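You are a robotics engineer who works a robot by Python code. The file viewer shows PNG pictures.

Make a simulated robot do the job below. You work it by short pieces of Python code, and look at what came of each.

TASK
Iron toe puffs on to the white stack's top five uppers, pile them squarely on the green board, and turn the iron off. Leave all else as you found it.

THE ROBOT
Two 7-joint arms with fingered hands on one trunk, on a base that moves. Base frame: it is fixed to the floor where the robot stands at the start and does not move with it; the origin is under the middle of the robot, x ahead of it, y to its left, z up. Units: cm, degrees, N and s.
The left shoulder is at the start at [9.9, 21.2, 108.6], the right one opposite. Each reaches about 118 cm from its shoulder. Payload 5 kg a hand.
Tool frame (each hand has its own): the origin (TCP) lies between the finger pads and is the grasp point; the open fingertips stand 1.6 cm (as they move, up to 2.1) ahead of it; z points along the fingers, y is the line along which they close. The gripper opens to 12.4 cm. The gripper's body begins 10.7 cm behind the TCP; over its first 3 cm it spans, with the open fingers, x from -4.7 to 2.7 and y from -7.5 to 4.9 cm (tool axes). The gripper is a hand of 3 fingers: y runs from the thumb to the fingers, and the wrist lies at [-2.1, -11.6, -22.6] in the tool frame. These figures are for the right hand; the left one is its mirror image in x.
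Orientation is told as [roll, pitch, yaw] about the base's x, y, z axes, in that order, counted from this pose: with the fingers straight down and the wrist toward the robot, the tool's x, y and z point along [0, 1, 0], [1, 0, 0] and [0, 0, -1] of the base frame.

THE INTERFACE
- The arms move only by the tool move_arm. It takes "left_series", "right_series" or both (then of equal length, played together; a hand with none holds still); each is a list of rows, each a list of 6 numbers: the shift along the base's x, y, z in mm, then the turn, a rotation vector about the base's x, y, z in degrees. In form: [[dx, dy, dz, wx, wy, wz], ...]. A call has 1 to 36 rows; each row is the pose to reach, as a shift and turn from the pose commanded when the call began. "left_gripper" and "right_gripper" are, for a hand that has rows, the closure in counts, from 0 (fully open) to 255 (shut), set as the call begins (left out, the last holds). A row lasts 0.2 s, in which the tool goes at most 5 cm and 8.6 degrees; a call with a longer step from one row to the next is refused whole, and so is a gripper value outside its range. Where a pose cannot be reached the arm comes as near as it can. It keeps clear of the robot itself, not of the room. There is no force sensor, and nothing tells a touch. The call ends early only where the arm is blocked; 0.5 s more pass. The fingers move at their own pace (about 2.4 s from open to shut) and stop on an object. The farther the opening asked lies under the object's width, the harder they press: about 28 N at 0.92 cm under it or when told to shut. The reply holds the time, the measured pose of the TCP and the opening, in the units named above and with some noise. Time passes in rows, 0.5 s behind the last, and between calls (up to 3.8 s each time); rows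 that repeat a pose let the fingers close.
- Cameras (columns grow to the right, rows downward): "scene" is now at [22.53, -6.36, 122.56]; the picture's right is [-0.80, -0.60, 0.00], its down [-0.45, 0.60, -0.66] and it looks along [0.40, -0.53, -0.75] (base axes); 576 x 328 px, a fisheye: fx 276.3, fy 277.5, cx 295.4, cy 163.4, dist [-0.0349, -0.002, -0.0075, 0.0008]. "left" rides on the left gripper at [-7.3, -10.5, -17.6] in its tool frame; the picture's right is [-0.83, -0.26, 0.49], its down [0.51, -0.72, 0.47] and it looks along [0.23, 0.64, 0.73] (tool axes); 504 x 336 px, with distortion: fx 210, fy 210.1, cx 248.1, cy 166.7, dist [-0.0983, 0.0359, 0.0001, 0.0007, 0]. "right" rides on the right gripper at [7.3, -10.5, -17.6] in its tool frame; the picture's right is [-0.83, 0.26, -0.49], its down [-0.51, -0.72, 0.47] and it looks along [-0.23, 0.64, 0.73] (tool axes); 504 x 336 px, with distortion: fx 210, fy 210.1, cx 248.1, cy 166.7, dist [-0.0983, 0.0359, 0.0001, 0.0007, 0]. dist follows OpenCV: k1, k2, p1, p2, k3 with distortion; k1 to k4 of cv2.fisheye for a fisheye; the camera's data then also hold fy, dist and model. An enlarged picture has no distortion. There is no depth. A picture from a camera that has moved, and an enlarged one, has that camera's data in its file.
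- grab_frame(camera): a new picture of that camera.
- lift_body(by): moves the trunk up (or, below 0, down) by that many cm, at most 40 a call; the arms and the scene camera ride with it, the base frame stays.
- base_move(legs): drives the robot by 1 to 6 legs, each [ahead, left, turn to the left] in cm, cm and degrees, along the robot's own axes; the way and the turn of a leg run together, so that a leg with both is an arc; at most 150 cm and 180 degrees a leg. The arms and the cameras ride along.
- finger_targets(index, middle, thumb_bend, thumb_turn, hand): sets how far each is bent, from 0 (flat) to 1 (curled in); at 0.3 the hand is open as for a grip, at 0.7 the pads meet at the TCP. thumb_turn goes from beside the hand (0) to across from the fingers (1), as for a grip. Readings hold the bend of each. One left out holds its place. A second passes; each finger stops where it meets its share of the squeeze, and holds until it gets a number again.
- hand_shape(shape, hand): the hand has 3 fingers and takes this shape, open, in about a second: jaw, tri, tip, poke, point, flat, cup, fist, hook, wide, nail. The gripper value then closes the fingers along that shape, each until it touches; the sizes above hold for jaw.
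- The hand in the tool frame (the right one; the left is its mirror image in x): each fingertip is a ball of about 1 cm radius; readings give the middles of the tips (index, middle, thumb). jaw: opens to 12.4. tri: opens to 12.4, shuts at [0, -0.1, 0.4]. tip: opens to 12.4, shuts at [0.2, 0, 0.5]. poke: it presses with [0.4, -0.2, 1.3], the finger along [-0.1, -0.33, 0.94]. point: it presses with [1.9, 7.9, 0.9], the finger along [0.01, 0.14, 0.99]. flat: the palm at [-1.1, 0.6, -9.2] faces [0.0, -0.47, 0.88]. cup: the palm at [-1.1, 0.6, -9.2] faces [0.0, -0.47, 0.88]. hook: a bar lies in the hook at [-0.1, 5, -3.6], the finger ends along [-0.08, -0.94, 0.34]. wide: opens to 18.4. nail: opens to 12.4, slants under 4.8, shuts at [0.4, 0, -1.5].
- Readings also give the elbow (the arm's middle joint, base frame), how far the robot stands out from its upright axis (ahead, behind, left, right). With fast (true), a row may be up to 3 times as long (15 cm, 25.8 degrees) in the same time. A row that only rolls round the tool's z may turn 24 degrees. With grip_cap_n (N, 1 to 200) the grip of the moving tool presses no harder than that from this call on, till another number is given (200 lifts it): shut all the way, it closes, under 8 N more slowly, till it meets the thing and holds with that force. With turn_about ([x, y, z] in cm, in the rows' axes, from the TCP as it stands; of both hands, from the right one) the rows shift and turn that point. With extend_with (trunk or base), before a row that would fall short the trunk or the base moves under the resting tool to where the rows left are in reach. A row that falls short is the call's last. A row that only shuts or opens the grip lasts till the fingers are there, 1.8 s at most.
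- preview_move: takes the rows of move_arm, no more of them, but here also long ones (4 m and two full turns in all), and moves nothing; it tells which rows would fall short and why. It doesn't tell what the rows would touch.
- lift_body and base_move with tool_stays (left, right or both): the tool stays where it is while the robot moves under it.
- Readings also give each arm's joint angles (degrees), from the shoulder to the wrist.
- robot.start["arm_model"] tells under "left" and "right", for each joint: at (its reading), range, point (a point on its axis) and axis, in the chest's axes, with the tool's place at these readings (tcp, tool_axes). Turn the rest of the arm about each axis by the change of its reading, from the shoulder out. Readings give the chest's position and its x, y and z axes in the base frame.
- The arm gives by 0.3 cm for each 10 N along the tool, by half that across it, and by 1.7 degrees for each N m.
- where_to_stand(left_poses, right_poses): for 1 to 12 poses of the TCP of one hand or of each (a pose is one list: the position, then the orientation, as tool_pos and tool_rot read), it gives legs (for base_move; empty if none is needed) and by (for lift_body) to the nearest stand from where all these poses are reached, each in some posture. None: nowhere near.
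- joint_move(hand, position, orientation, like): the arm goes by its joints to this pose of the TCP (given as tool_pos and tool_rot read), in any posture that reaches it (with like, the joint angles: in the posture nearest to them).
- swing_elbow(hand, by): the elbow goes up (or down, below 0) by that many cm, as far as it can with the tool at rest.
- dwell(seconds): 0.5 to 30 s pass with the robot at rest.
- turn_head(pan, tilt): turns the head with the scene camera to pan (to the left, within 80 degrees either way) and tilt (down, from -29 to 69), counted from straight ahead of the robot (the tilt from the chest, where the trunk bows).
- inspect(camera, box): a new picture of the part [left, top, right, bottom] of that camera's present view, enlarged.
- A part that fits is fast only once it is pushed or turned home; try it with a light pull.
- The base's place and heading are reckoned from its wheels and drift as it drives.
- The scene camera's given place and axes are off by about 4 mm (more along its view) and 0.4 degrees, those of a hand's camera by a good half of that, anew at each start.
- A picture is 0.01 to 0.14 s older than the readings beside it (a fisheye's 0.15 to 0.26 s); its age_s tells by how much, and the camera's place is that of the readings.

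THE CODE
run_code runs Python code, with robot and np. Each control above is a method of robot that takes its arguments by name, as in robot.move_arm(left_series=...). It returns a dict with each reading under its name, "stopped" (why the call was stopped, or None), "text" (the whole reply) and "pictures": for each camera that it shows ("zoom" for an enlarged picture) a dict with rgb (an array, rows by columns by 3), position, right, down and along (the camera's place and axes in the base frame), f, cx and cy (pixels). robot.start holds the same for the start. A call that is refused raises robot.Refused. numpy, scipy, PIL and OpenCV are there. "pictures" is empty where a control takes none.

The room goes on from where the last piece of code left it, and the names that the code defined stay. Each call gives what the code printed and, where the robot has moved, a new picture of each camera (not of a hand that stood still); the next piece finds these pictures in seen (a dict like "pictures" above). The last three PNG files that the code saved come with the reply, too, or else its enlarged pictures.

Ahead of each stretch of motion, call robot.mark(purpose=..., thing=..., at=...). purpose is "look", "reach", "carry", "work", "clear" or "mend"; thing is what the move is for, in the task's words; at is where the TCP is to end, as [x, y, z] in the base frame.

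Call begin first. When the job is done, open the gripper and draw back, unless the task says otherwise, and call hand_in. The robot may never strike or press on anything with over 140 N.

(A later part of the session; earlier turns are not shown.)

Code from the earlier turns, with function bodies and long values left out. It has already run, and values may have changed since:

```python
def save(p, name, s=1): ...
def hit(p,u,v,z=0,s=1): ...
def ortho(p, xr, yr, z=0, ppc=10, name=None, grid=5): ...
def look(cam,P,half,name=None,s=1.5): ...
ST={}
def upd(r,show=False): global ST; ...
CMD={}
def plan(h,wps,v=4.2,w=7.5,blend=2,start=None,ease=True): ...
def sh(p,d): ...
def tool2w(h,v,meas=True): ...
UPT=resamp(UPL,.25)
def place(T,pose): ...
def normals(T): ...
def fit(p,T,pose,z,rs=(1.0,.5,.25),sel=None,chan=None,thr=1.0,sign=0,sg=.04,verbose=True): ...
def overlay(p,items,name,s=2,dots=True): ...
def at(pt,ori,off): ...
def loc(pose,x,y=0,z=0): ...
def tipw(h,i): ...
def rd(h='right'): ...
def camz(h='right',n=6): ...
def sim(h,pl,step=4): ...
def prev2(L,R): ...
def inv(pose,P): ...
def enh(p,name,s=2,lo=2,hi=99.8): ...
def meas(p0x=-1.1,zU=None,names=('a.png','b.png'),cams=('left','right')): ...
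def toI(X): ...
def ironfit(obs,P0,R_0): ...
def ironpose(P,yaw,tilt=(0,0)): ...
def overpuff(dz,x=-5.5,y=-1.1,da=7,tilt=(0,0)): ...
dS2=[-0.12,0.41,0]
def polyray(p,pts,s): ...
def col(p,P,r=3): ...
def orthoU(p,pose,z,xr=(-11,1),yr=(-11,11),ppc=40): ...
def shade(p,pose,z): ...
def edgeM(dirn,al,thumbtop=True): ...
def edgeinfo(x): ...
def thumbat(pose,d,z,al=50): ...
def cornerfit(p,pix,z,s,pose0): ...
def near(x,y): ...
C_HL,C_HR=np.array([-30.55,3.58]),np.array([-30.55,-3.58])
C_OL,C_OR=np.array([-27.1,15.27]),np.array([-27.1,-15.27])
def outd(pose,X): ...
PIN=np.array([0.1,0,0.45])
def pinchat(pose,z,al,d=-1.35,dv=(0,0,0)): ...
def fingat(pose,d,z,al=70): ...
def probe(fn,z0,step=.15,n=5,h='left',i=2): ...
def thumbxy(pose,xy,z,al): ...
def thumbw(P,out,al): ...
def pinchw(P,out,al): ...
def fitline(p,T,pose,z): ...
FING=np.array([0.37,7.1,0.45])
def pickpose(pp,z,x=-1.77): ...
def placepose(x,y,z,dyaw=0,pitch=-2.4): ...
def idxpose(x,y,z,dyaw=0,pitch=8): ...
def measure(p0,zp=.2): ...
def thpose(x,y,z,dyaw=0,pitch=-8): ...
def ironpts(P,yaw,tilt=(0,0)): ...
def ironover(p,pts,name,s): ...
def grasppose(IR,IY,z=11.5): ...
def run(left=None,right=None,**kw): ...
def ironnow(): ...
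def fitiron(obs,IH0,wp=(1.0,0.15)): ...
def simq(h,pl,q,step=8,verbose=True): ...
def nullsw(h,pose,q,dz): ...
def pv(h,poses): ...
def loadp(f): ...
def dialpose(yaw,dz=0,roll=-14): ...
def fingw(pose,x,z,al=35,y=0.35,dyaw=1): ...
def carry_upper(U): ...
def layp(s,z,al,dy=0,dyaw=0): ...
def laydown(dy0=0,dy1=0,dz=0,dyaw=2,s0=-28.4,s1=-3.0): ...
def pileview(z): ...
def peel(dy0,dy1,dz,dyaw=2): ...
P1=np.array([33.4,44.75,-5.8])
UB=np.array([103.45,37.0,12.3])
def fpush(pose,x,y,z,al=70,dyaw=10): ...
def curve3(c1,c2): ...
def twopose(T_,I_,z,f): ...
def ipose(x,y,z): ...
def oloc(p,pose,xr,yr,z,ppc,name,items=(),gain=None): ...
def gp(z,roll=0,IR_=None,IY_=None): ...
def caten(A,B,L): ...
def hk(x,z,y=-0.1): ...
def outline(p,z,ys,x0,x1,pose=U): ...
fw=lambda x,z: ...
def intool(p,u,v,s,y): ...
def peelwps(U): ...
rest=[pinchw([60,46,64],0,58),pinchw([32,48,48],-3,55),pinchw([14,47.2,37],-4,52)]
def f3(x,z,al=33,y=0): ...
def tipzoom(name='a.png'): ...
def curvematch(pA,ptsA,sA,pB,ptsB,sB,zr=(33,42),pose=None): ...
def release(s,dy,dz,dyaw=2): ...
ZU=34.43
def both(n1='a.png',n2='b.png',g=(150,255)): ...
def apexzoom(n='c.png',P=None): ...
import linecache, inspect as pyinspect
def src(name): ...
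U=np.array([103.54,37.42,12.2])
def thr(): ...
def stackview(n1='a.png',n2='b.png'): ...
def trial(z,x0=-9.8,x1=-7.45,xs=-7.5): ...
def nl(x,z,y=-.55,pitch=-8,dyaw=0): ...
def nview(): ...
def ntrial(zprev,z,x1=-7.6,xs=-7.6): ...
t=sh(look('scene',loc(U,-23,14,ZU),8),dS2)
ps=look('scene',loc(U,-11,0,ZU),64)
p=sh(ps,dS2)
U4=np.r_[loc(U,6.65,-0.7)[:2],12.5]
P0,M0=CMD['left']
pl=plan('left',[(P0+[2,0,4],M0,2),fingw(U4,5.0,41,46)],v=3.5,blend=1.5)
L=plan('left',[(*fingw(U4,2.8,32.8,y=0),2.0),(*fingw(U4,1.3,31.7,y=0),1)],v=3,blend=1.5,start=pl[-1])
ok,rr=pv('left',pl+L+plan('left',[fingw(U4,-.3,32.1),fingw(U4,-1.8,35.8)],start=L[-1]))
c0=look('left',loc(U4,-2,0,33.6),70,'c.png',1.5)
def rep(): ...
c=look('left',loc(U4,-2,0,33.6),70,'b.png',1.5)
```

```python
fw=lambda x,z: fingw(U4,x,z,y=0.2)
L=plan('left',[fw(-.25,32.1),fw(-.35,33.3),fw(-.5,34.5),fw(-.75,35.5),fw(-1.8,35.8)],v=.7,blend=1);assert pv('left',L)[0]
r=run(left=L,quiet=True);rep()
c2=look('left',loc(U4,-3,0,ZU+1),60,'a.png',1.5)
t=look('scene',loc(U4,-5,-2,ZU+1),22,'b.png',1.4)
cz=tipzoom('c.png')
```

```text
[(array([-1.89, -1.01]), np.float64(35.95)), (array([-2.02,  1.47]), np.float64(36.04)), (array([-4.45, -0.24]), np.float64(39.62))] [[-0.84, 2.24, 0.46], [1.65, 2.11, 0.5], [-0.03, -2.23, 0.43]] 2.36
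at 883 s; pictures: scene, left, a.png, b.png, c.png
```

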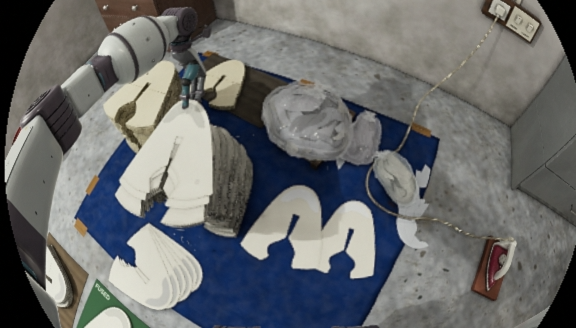

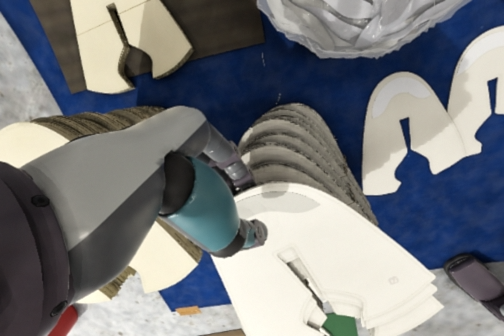

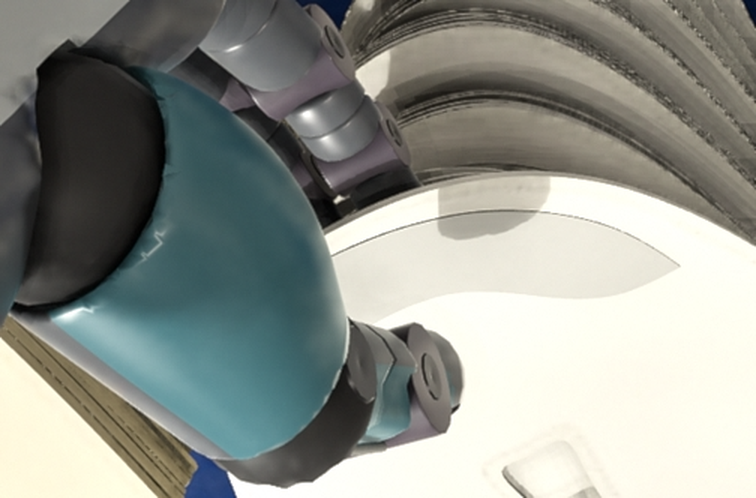

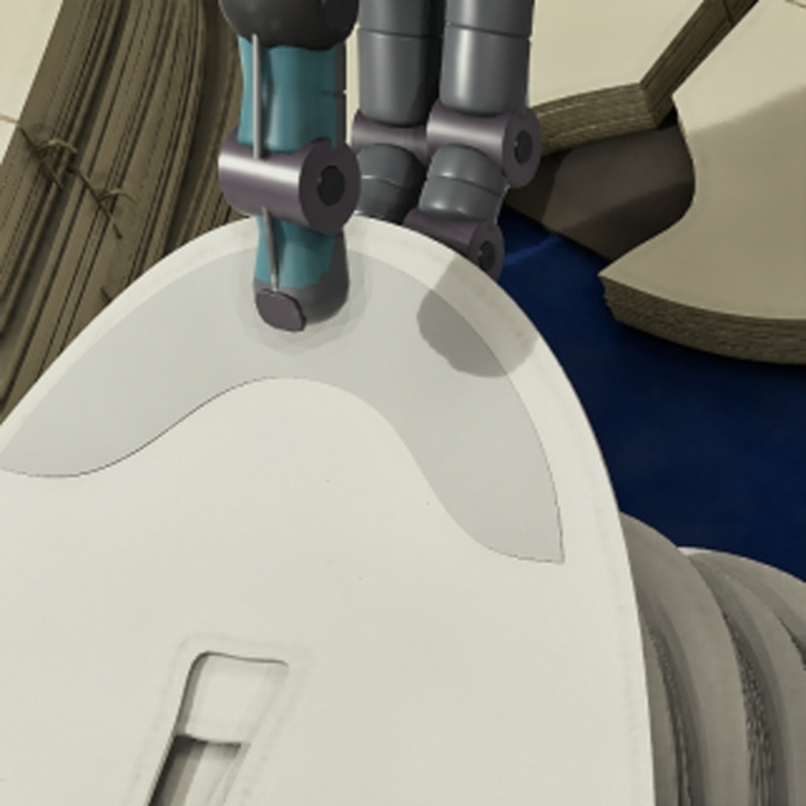

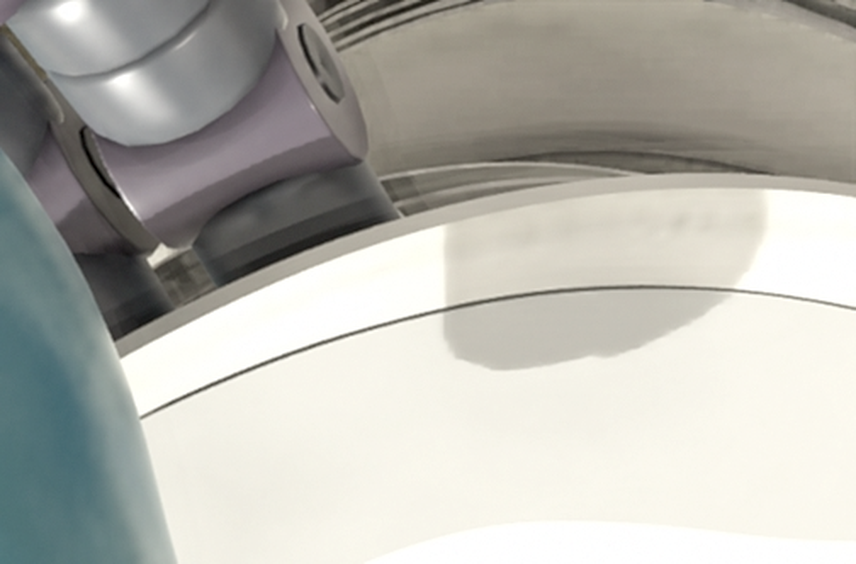

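```python
r=run(left=[L[-1]],lg=255,grip_cap_n=8,quiet=True);rep()
robot.mark(purpose="carry",thing="fourth upper",at=[31.6,45.2,3.9])
U4c=np.r_[loc(U4,0,0.2)[:2],12.5]
pl=plan('left',peelwps(U4c)[:1],v=3,blend=1.5);ok,rr=pv('left',plan('left',peelwps(U4c)+rest,v=4.2));print(ok,rr['text'][:200]);assert ok
r=run(left=pl,quiet=True);rep()
c3=look('left',loc(U4,-4,-2,ZU+2),75,'a.png',1.6)
t=look('scene',loc(U4,-10,-2,ZU+3),36,'b.png',1.4)
```

```text
[(array([-2.89, -1.02]), np.float64(36.99)), (array([-3. ,  1.4]), np.float64(37.32)), (array([-3.88, -0.16]), np.float64(38.69))] [[-0.89, 0.78, 0.64], [1.53, 0.47, 0.52], [-0.01, -1.17, 0.47]] 0.0
True every row is in reach
left fingertips at the last pose, as now bent (base frame): [[14.5, 46.2, 36.4], [14.4, 48.7, 36.6], [13.1, 47.2, 37.6]]
[(array([-3.41, -0.58]), np.float64(42.9)), (array([-3.57,  1.75]), np.float64(43.24)), (array([-4.53,  0.19]), np.float64(44.55))] [[-0.8, 0.81, 0.62], [1.53, 0.47, 0.52], [-0.01, -1.17, 0.47]] 0.0
at 886 s; pictures: scene, left, a.png, b.png
```

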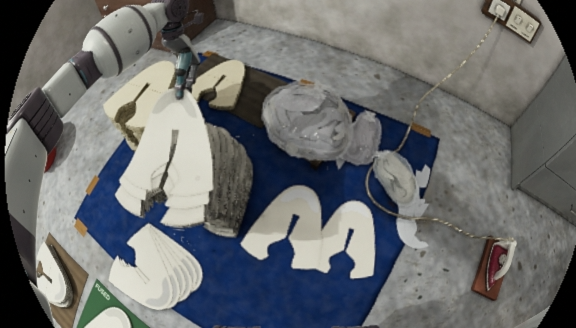

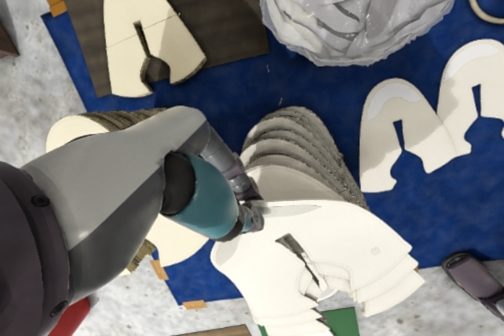

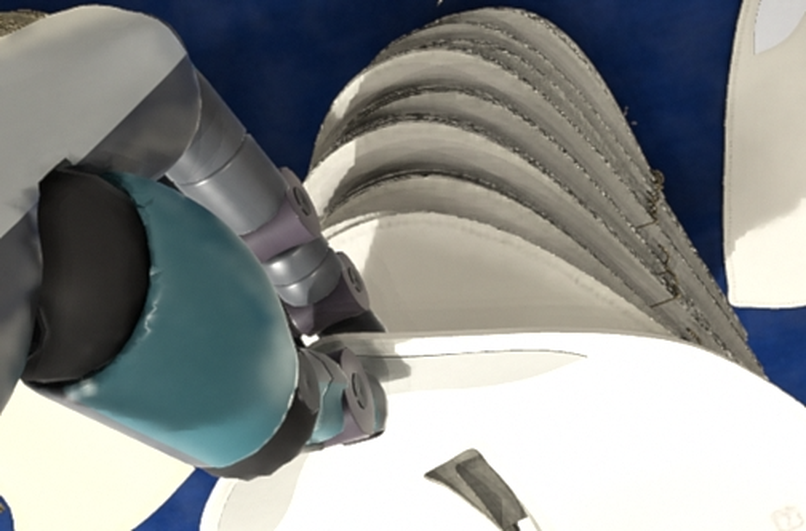

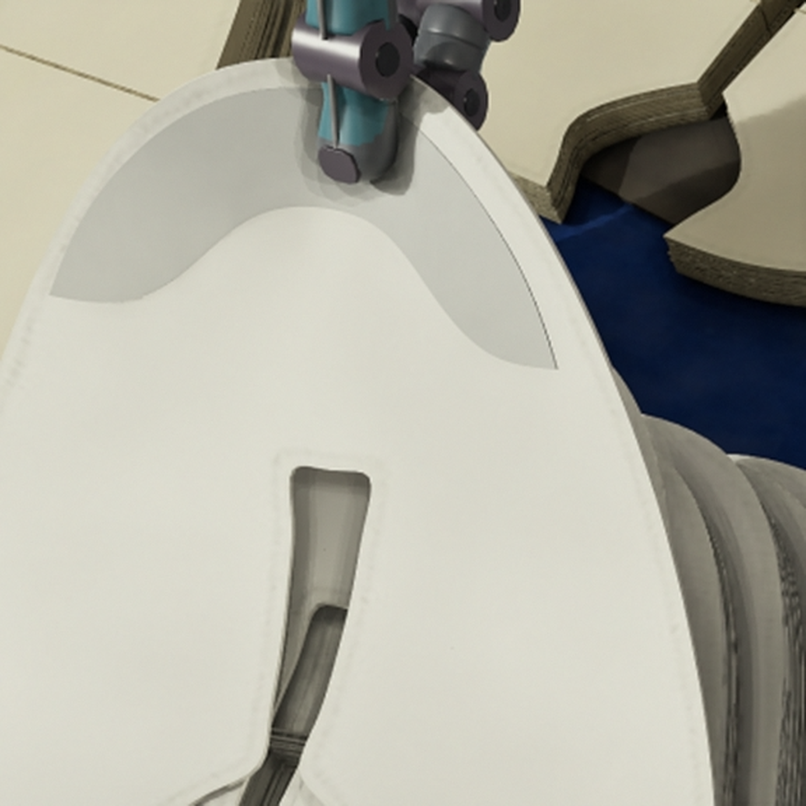

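```python
pl=plan('left',peelwps(U4c)[1:]+rest,v=4.2);ok,rr=pv('left',pl);print(ok,len(pl));assert ok
r=run(left=pl,quiet=True);print(rd('left'))
pL=look('left',[15,45,5],110,'c.png',1.5)
ps=look('scene',loc(U,-11,0,ZU),64);p=sh(ps,dS2)
oloc(p,U,(-32,9),(-18,18),34.25,23,'b.png',[],gain=(60,255))
c5=look('left',[13,42,8],45,'a.png',1.8)
pin=tool2w('left',PIN)[0];print('pin',pin,inv(P1,pin[None]))
```

```text
True 33
tcp [14.46, 47.18, 37.15] cmdz 37.35 rot [0.0, 37.5, -4.0] | idx [14.65 46.37 36.26] th [13.25 47.25 37.49] | tips [-0.79, 0.74, 0.56] [-0.01, -1.17, 0.47] w 0.00
pin [14.19 47.3  36.79] [[-19.37   0.59]]
at 897 s; pictures: scene, left, c.png, b.png, a.png
```

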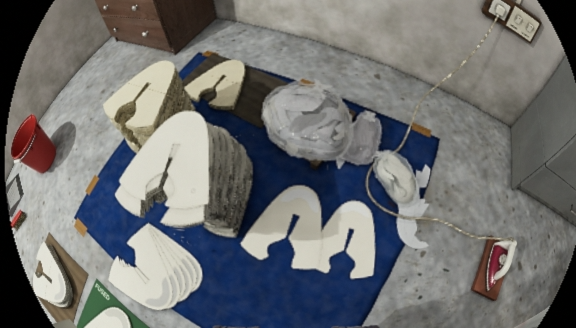

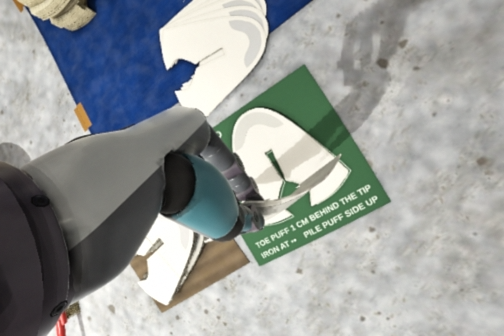

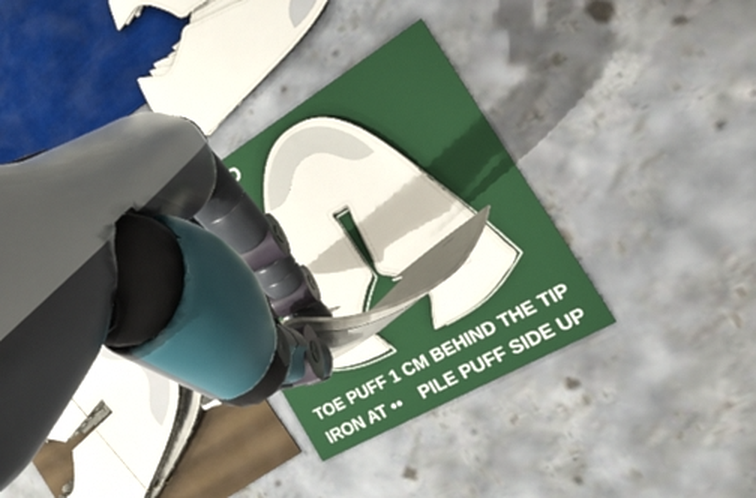

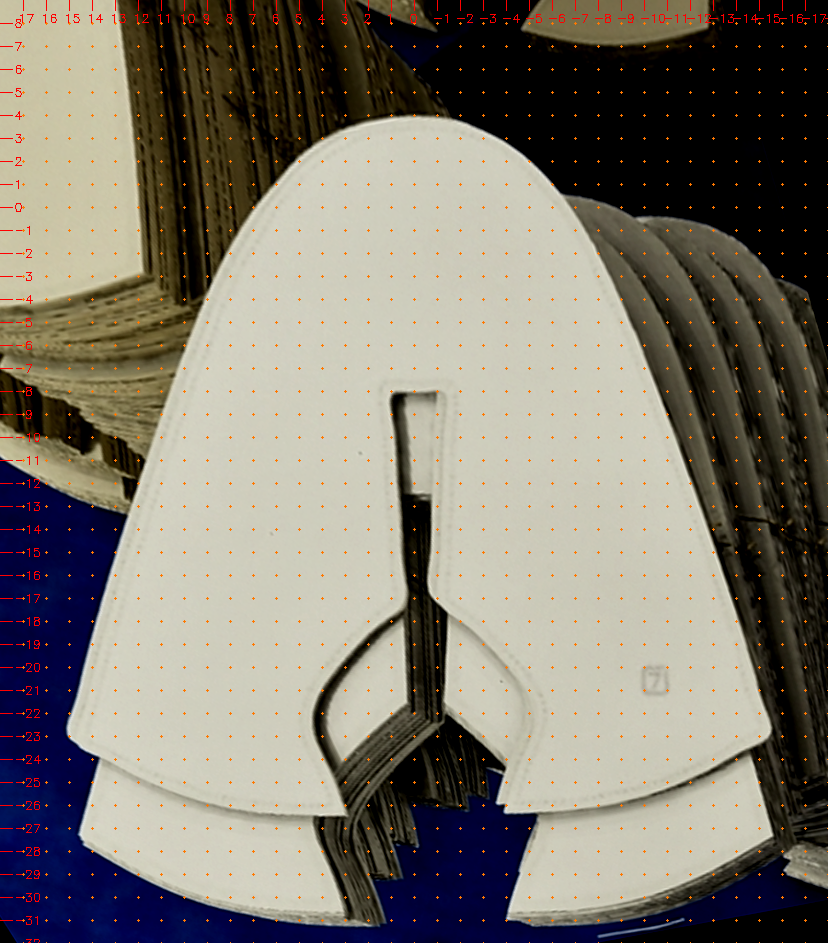

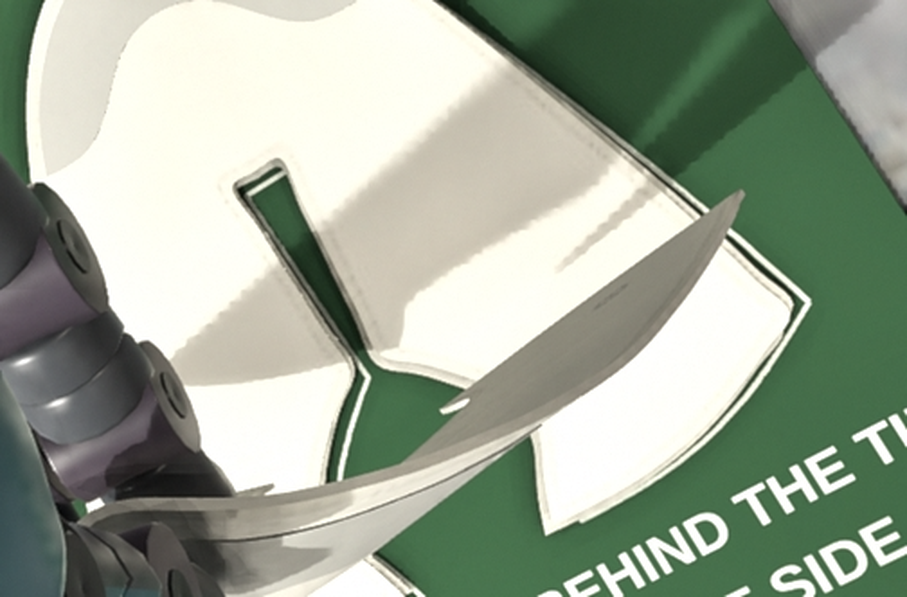

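```python
for z in (8.3,9,9.7): 
    R_=inv(P1,hit(c5,441,412,z,1.8)[None])[0];L_=inv(P1,hit(c5,275,485,z,1.8)[None])[0];print(z,R_,L_,(R_+L_)/2,np.linalg.norm(R_-L_))
for z in (11,12,13): print(z,inv(P1,hit(c5,743,190,z,1.8)[None]))
print(C_HL,C_HR,C_OR)
# pinch depth from the scene picture taken after the first lift
tS=sh(t,dS2)
cz=look('left',tipw('left',0),30,'a.png',1.6)
print(PIN)
oloc(pL,P1,(-34,3),(-18,18),1.0,24,'b.png',[(UPT,(255,0,0))],gain=(60,255))
```

```text
8.3 [-23.47  -2.55] [-23.11   4.04] [-23.29   0.75] 6.592563253301978
9 [-23.37  -2.61] [-23.01   3.88] [-23.19   0.64] 6.498975861752362
9.7 [-23.28  -2.67] [-22.92   3.73] [-23.1    0.53] 6.405388470202751
11 [[-21.17 -14.49]]
12 [[-21.07 -14.33]]
13 [[-20.97 -14.16]]
[-30.55   3.58] [-30.55  -3.58] [-27.1  -15.27]
[0.1  0.   0.45]
at 897 s; pictures: a.png, b.png
```

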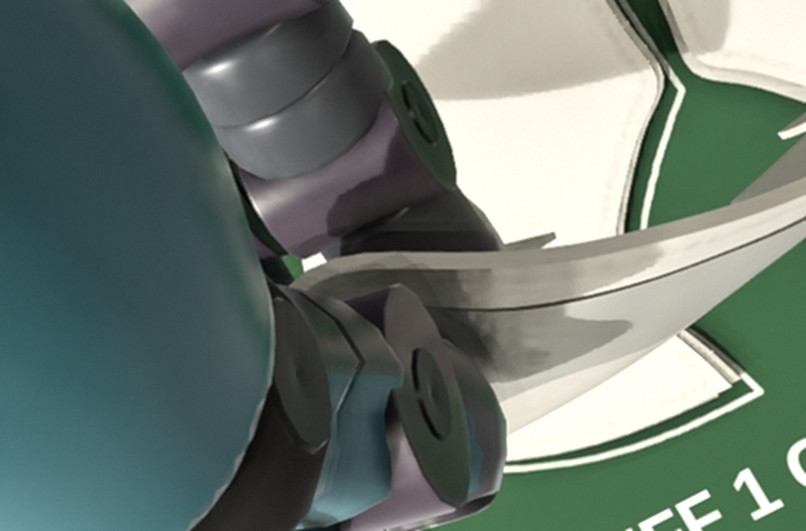

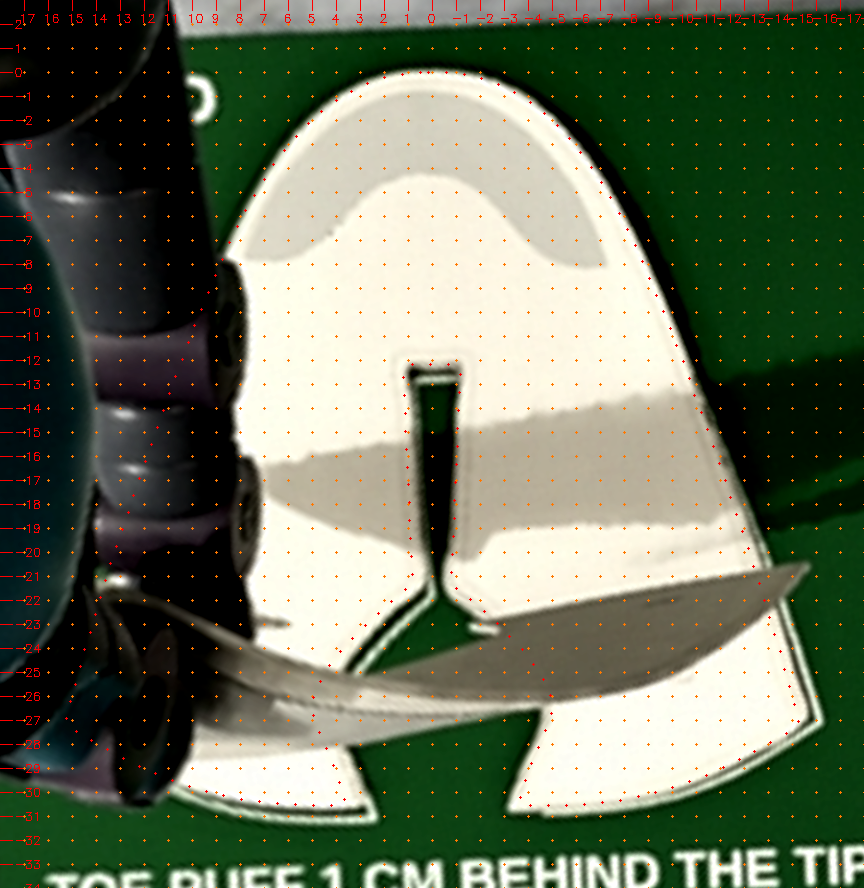

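```python
r=laydown(0.0,0.1,.45,s1=-3.7)
pL=pileview(1.15)
oloc(pL,P1,(-34,3),(-18,18),1.15,24,'a.png',[(UPT,(255,0,0))],gain=(60,255))
```

```text
left t 902.3 pos [29.89, 44.91, 3.89] rot [-0.1, 61.0, -3.8] | cmd [30.12 45.1   3.67] [-0.  61.  -3.8] | w 0.0 tips [[-0.95, 0.66, 0.46], [1.6, 0.41, 0.52], [0.0, -1.17, 0.49]] q [80.9, 69.6, -122.0, 78.4, 67.0, -29.2, 8.2] elb [41.24, 45.94, 68.95]
at 902 s; pictures: scene, left, b.png, a.png
```

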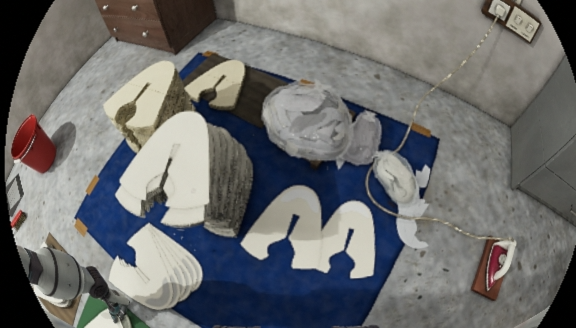

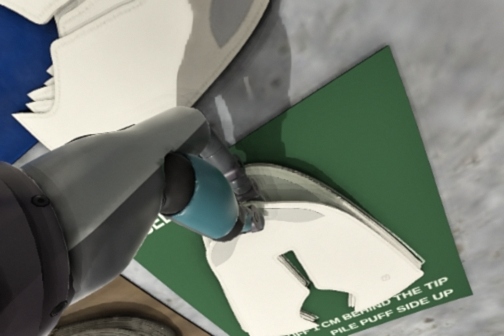

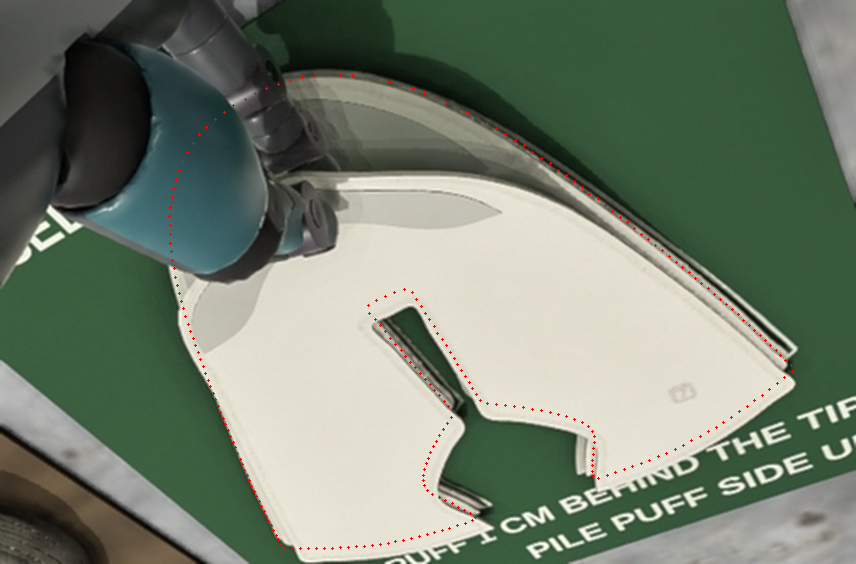

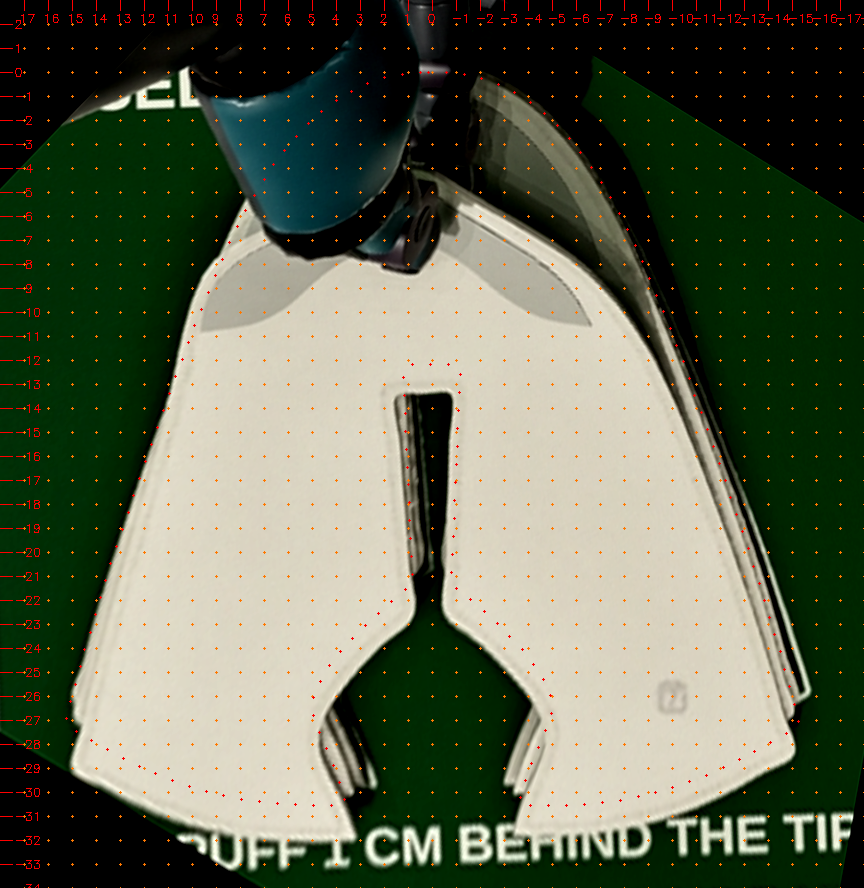

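```python
r=run(left=plan('left',[layp(-2.2,3.4,29,.1,2)],v=.4,blend=1),quiet=True)
robot.mark(purpose="clear",thing="fourth upper",at=list(map(float,layp(2,22,52)[0])))
r=upd(robot.finger_targets(thumb_bend=0.55,hand='left'))
wps=[(*layp(1.9,3.6,29,.1,2),1.2),layp(4.0,8,35,.1,2),layp(2,22,52,.1,2)]
pl=plan('left',wps,v=3,blend=1.5);assert pv('left',pl)[0]
r=run(left=pl,quiet=True)
pL=pileview(1.15)
oloc(pL,P1,(-34,3),(-18,18),1.15,24,'a.png',[(UPT,(255,0,0))],gain=(60,255))
c=look('left',loc(P1,-3,0,1),45,'c.png',1.6)
```

```text
at 908 s; pictures: scene, left, b.png, a.png, c.png
```

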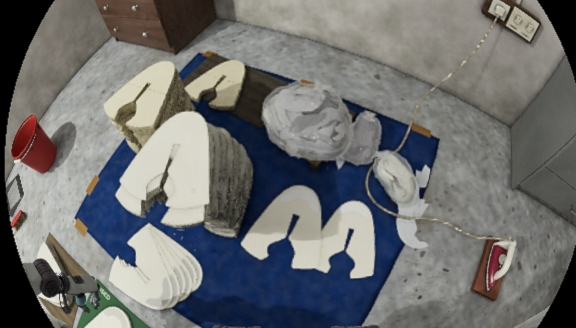

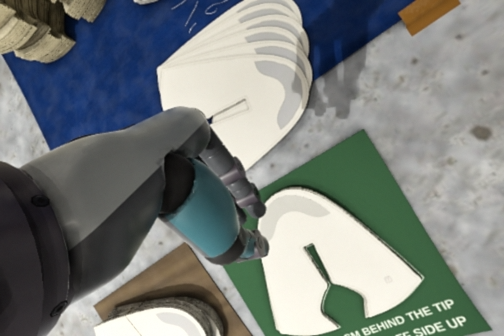

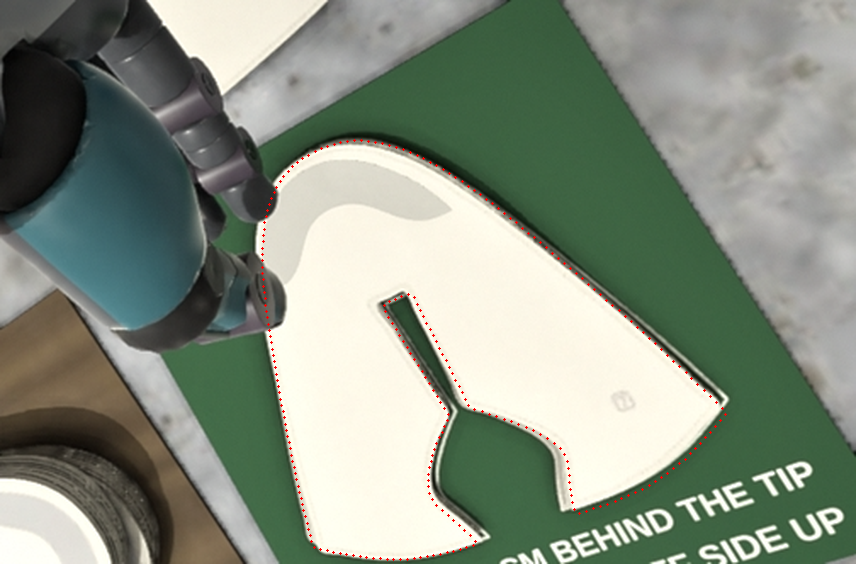

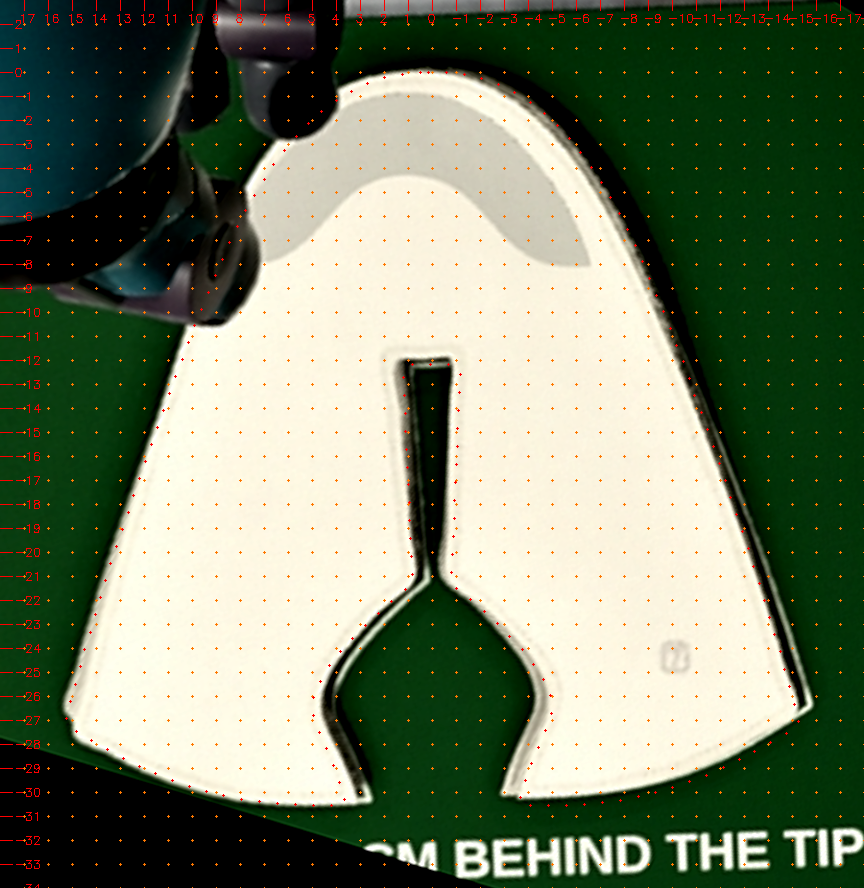

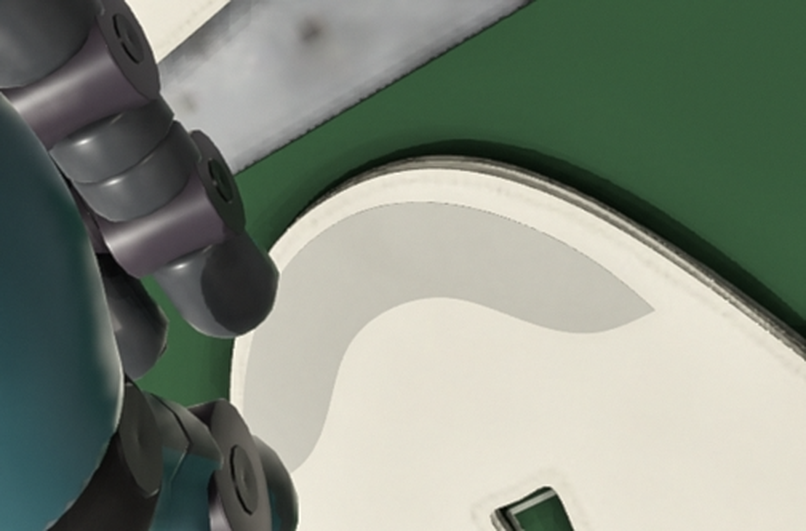

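```python
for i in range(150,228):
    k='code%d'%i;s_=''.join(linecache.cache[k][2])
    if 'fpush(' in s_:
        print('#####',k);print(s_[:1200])
print(FING)
ps=look('scene',loc(U,-11,0,ZU),64);p=sh(ps,dS2)
u5=fit(p,UPT,np.r_[loc(U,4.2,-.05)[:2],12.4],34.25,rs=(.4,.25,.15),sel=(UPT[:,0]<-6));print(inv(U,u5[None]),inv(UB,u5[None]))
oloc(p,UB,(-33,8),(-18,18),34.25,23,'b.png',[(UPT,(255,0,0))],gain=(60,255))
t=look('scene',loc(U,2,-2,34),14,'a.png',1.3)
```

```text
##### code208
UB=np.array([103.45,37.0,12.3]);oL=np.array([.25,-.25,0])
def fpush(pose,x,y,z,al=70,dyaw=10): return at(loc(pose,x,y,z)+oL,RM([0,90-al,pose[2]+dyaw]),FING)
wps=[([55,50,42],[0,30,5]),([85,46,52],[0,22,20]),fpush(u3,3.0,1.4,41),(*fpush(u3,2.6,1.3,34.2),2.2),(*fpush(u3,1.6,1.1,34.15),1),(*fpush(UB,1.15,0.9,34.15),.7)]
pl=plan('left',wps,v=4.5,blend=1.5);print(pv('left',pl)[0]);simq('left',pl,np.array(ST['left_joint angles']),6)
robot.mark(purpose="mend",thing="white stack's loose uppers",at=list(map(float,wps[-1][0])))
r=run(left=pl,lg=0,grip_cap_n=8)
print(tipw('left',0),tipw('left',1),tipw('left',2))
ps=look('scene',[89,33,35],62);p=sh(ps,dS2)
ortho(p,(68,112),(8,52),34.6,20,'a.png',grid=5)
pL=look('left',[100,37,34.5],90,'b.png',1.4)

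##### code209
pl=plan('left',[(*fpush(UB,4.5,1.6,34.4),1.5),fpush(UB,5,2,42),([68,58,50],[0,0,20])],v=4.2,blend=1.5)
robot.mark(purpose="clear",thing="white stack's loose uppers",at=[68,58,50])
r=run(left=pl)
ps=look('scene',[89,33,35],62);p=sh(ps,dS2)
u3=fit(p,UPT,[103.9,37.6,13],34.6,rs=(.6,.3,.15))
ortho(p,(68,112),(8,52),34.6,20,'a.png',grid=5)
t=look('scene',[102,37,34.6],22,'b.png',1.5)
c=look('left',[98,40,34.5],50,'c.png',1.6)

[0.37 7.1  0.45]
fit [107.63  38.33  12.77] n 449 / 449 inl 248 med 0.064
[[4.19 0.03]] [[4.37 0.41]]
at 908 s; pictures: b.png, a.png
```

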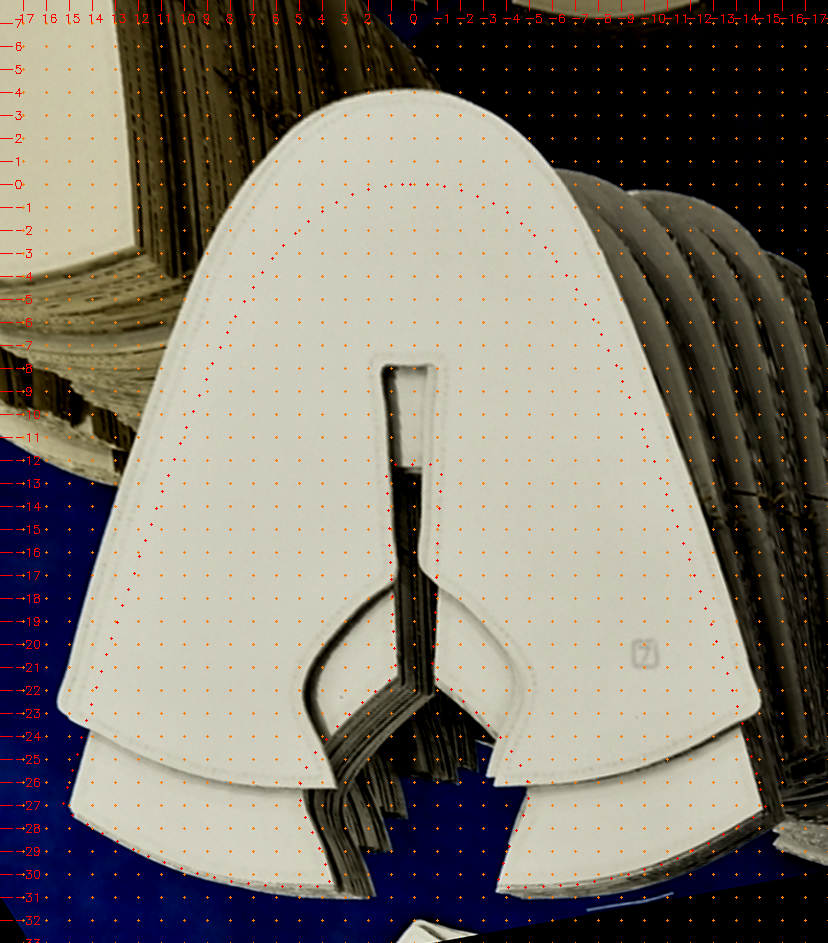

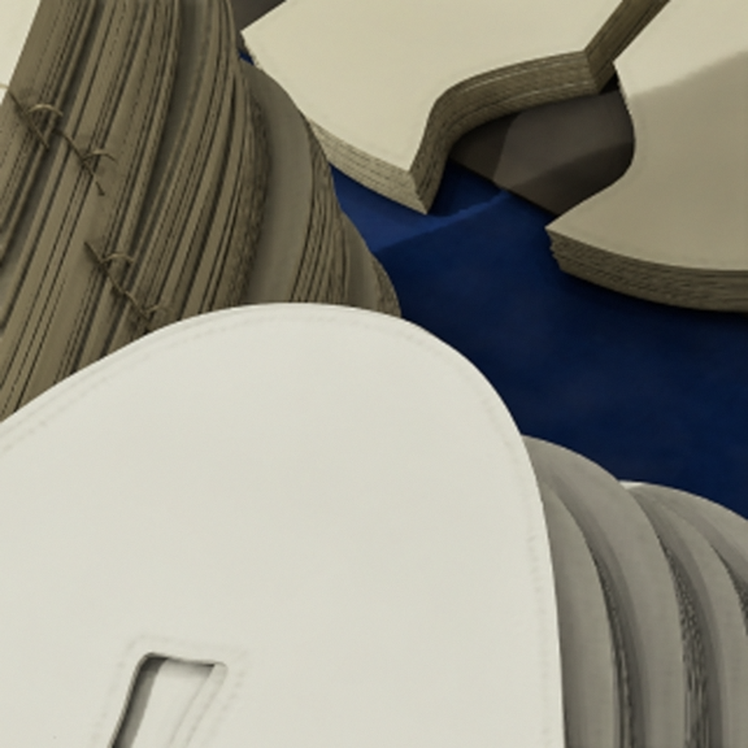

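```python
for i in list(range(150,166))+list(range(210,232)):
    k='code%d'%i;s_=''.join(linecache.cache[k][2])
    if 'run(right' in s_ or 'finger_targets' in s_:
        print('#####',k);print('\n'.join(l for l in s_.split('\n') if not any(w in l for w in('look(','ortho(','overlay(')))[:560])
pz=look('right',[58,-78,1],70);ortho(pz,(48,68),(-90,-68),z=.55,ppc=40,name='a.png',grid=2);save(pz,'b.png',1.6)
```

```text
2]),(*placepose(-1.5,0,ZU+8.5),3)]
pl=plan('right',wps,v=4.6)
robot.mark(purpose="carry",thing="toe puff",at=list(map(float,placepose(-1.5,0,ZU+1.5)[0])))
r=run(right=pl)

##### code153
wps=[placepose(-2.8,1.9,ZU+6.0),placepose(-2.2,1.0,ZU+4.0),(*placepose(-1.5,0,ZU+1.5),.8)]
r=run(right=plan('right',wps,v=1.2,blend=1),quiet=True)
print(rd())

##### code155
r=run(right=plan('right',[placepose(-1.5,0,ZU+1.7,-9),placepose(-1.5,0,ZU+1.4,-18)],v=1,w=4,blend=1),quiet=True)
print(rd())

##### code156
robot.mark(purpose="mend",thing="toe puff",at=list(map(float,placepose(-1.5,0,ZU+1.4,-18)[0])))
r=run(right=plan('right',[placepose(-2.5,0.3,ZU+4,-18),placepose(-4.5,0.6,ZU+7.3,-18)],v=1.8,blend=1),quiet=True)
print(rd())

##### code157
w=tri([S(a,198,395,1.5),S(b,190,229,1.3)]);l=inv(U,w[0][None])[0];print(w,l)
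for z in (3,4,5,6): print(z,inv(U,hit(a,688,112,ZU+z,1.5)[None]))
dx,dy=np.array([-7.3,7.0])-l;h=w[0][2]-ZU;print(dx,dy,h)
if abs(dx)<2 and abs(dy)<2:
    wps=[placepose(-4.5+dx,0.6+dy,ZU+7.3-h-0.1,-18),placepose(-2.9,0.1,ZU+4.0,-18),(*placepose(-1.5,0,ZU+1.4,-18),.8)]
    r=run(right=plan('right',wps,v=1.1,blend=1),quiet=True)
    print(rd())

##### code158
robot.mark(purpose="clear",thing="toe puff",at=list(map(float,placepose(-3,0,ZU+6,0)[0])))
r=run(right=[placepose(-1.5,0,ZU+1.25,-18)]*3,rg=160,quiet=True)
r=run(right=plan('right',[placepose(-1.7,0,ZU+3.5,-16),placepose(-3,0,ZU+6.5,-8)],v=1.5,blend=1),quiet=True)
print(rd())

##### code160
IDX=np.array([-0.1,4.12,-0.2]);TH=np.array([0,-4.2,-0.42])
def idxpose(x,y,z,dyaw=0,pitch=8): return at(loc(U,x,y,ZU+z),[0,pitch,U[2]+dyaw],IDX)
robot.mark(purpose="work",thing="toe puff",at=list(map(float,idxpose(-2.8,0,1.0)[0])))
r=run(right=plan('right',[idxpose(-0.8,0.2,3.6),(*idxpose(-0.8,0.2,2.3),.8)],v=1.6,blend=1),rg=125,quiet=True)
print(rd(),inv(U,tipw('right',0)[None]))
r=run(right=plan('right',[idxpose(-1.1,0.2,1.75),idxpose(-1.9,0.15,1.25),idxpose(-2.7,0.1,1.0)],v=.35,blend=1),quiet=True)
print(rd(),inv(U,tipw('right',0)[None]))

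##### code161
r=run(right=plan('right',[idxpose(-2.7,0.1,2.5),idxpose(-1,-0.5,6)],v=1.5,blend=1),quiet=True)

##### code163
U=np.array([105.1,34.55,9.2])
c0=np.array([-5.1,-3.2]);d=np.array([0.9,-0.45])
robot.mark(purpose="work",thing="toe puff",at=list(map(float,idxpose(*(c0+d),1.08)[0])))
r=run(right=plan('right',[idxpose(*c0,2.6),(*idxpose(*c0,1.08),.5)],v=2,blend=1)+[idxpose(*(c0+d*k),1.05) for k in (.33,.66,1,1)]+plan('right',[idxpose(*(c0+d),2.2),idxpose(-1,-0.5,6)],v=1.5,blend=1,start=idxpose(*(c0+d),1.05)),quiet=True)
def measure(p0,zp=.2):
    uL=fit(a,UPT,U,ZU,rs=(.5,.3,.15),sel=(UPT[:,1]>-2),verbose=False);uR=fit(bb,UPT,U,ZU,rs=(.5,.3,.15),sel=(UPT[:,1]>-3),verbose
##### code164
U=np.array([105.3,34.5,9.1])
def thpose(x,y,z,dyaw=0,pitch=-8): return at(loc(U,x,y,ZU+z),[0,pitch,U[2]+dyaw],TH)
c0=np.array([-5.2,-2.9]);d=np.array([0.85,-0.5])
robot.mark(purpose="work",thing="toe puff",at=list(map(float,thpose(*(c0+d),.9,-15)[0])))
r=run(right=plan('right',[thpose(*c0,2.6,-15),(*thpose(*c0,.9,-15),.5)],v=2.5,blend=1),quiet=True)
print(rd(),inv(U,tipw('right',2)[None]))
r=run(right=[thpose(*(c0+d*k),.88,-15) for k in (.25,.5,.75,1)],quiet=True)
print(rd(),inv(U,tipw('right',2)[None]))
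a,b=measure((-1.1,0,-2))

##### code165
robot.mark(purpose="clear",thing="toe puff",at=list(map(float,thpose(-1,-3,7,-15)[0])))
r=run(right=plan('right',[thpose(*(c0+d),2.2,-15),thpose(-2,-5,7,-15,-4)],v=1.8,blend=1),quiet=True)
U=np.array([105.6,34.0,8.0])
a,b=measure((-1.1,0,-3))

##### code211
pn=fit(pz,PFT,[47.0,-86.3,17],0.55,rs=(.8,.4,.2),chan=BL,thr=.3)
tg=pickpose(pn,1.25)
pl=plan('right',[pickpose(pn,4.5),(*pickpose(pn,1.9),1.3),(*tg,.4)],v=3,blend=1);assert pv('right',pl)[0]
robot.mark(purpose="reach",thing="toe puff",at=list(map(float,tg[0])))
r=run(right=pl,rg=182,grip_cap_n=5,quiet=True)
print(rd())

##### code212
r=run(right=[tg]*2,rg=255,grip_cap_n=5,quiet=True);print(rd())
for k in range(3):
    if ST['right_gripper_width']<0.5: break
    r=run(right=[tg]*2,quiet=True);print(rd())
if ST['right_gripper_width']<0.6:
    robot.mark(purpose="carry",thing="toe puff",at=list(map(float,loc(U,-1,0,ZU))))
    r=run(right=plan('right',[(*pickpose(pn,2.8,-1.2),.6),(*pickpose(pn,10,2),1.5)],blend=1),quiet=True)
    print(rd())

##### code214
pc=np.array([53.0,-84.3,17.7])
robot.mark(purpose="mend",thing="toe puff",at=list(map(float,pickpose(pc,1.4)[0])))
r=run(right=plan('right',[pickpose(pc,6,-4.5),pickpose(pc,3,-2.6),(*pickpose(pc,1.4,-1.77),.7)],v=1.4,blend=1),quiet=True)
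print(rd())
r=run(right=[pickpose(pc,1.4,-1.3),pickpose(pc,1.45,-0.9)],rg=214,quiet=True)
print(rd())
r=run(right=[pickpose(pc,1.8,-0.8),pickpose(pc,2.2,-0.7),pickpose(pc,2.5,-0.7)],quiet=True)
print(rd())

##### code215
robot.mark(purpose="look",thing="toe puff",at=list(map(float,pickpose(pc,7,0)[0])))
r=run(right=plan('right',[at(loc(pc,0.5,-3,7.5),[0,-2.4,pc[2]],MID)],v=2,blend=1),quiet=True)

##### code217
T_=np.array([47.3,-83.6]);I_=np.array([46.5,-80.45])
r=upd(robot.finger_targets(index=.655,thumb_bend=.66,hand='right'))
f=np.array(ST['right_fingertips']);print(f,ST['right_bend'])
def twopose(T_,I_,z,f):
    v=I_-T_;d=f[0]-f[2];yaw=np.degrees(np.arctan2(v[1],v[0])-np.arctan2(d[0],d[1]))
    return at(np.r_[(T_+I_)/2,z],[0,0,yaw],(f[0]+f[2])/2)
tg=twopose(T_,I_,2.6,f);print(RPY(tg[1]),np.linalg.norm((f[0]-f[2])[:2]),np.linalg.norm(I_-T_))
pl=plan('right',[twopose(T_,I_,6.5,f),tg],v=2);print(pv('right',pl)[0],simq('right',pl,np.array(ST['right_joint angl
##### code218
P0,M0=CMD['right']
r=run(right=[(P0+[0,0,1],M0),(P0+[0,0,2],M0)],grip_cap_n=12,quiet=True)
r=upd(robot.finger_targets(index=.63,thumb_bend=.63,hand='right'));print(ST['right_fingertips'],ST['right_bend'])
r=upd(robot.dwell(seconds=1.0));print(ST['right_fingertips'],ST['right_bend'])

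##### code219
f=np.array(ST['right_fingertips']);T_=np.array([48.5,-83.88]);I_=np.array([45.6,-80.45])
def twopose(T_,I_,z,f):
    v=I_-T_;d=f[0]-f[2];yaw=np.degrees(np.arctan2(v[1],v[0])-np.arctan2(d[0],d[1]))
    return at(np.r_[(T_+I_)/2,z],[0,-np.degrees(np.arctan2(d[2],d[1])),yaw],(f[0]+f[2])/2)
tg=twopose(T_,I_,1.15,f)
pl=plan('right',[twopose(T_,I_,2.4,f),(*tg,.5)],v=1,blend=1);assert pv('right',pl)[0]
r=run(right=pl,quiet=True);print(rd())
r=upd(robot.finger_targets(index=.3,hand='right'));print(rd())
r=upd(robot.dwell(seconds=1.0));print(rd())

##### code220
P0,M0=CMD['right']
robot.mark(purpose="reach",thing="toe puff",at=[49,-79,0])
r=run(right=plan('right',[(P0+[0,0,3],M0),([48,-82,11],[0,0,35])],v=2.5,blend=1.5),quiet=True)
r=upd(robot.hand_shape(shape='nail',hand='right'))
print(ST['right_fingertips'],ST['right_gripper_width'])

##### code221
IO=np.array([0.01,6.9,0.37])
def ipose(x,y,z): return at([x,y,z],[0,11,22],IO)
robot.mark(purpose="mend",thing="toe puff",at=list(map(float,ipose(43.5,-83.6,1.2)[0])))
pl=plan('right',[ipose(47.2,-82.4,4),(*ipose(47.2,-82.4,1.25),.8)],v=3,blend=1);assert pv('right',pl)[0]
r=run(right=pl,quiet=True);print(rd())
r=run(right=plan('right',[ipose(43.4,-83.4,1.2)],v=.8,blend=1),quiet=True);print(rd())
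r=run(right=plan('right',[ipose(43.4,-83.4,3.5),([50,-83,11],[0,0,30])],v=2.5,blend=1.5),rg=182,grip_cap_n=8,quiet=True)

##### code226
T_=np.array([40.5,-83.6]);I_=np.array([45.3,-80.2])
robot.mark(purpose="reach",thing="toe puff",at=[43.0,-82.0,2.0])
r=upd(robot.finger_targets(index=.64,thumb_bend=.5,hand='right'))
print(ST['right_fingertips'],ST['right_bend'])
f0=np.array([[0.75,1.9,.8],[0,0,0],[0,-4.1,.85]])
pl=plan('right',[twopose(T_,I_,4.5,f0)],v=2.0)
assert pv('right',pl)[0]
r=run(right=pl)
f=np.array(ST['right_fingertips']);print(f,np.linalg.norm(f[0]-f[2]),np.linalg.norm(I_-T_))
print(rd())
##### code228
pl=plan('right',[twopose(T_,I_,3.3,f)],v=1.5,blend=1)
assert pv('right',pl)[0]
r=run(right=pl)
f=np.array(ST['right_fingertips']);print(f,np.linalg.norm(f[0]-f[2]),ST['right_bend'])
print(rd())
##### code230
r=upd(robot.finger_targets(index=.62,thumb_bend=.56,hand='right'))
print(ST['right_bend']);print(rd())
at 908 s; pictures: a.png, b.png
```

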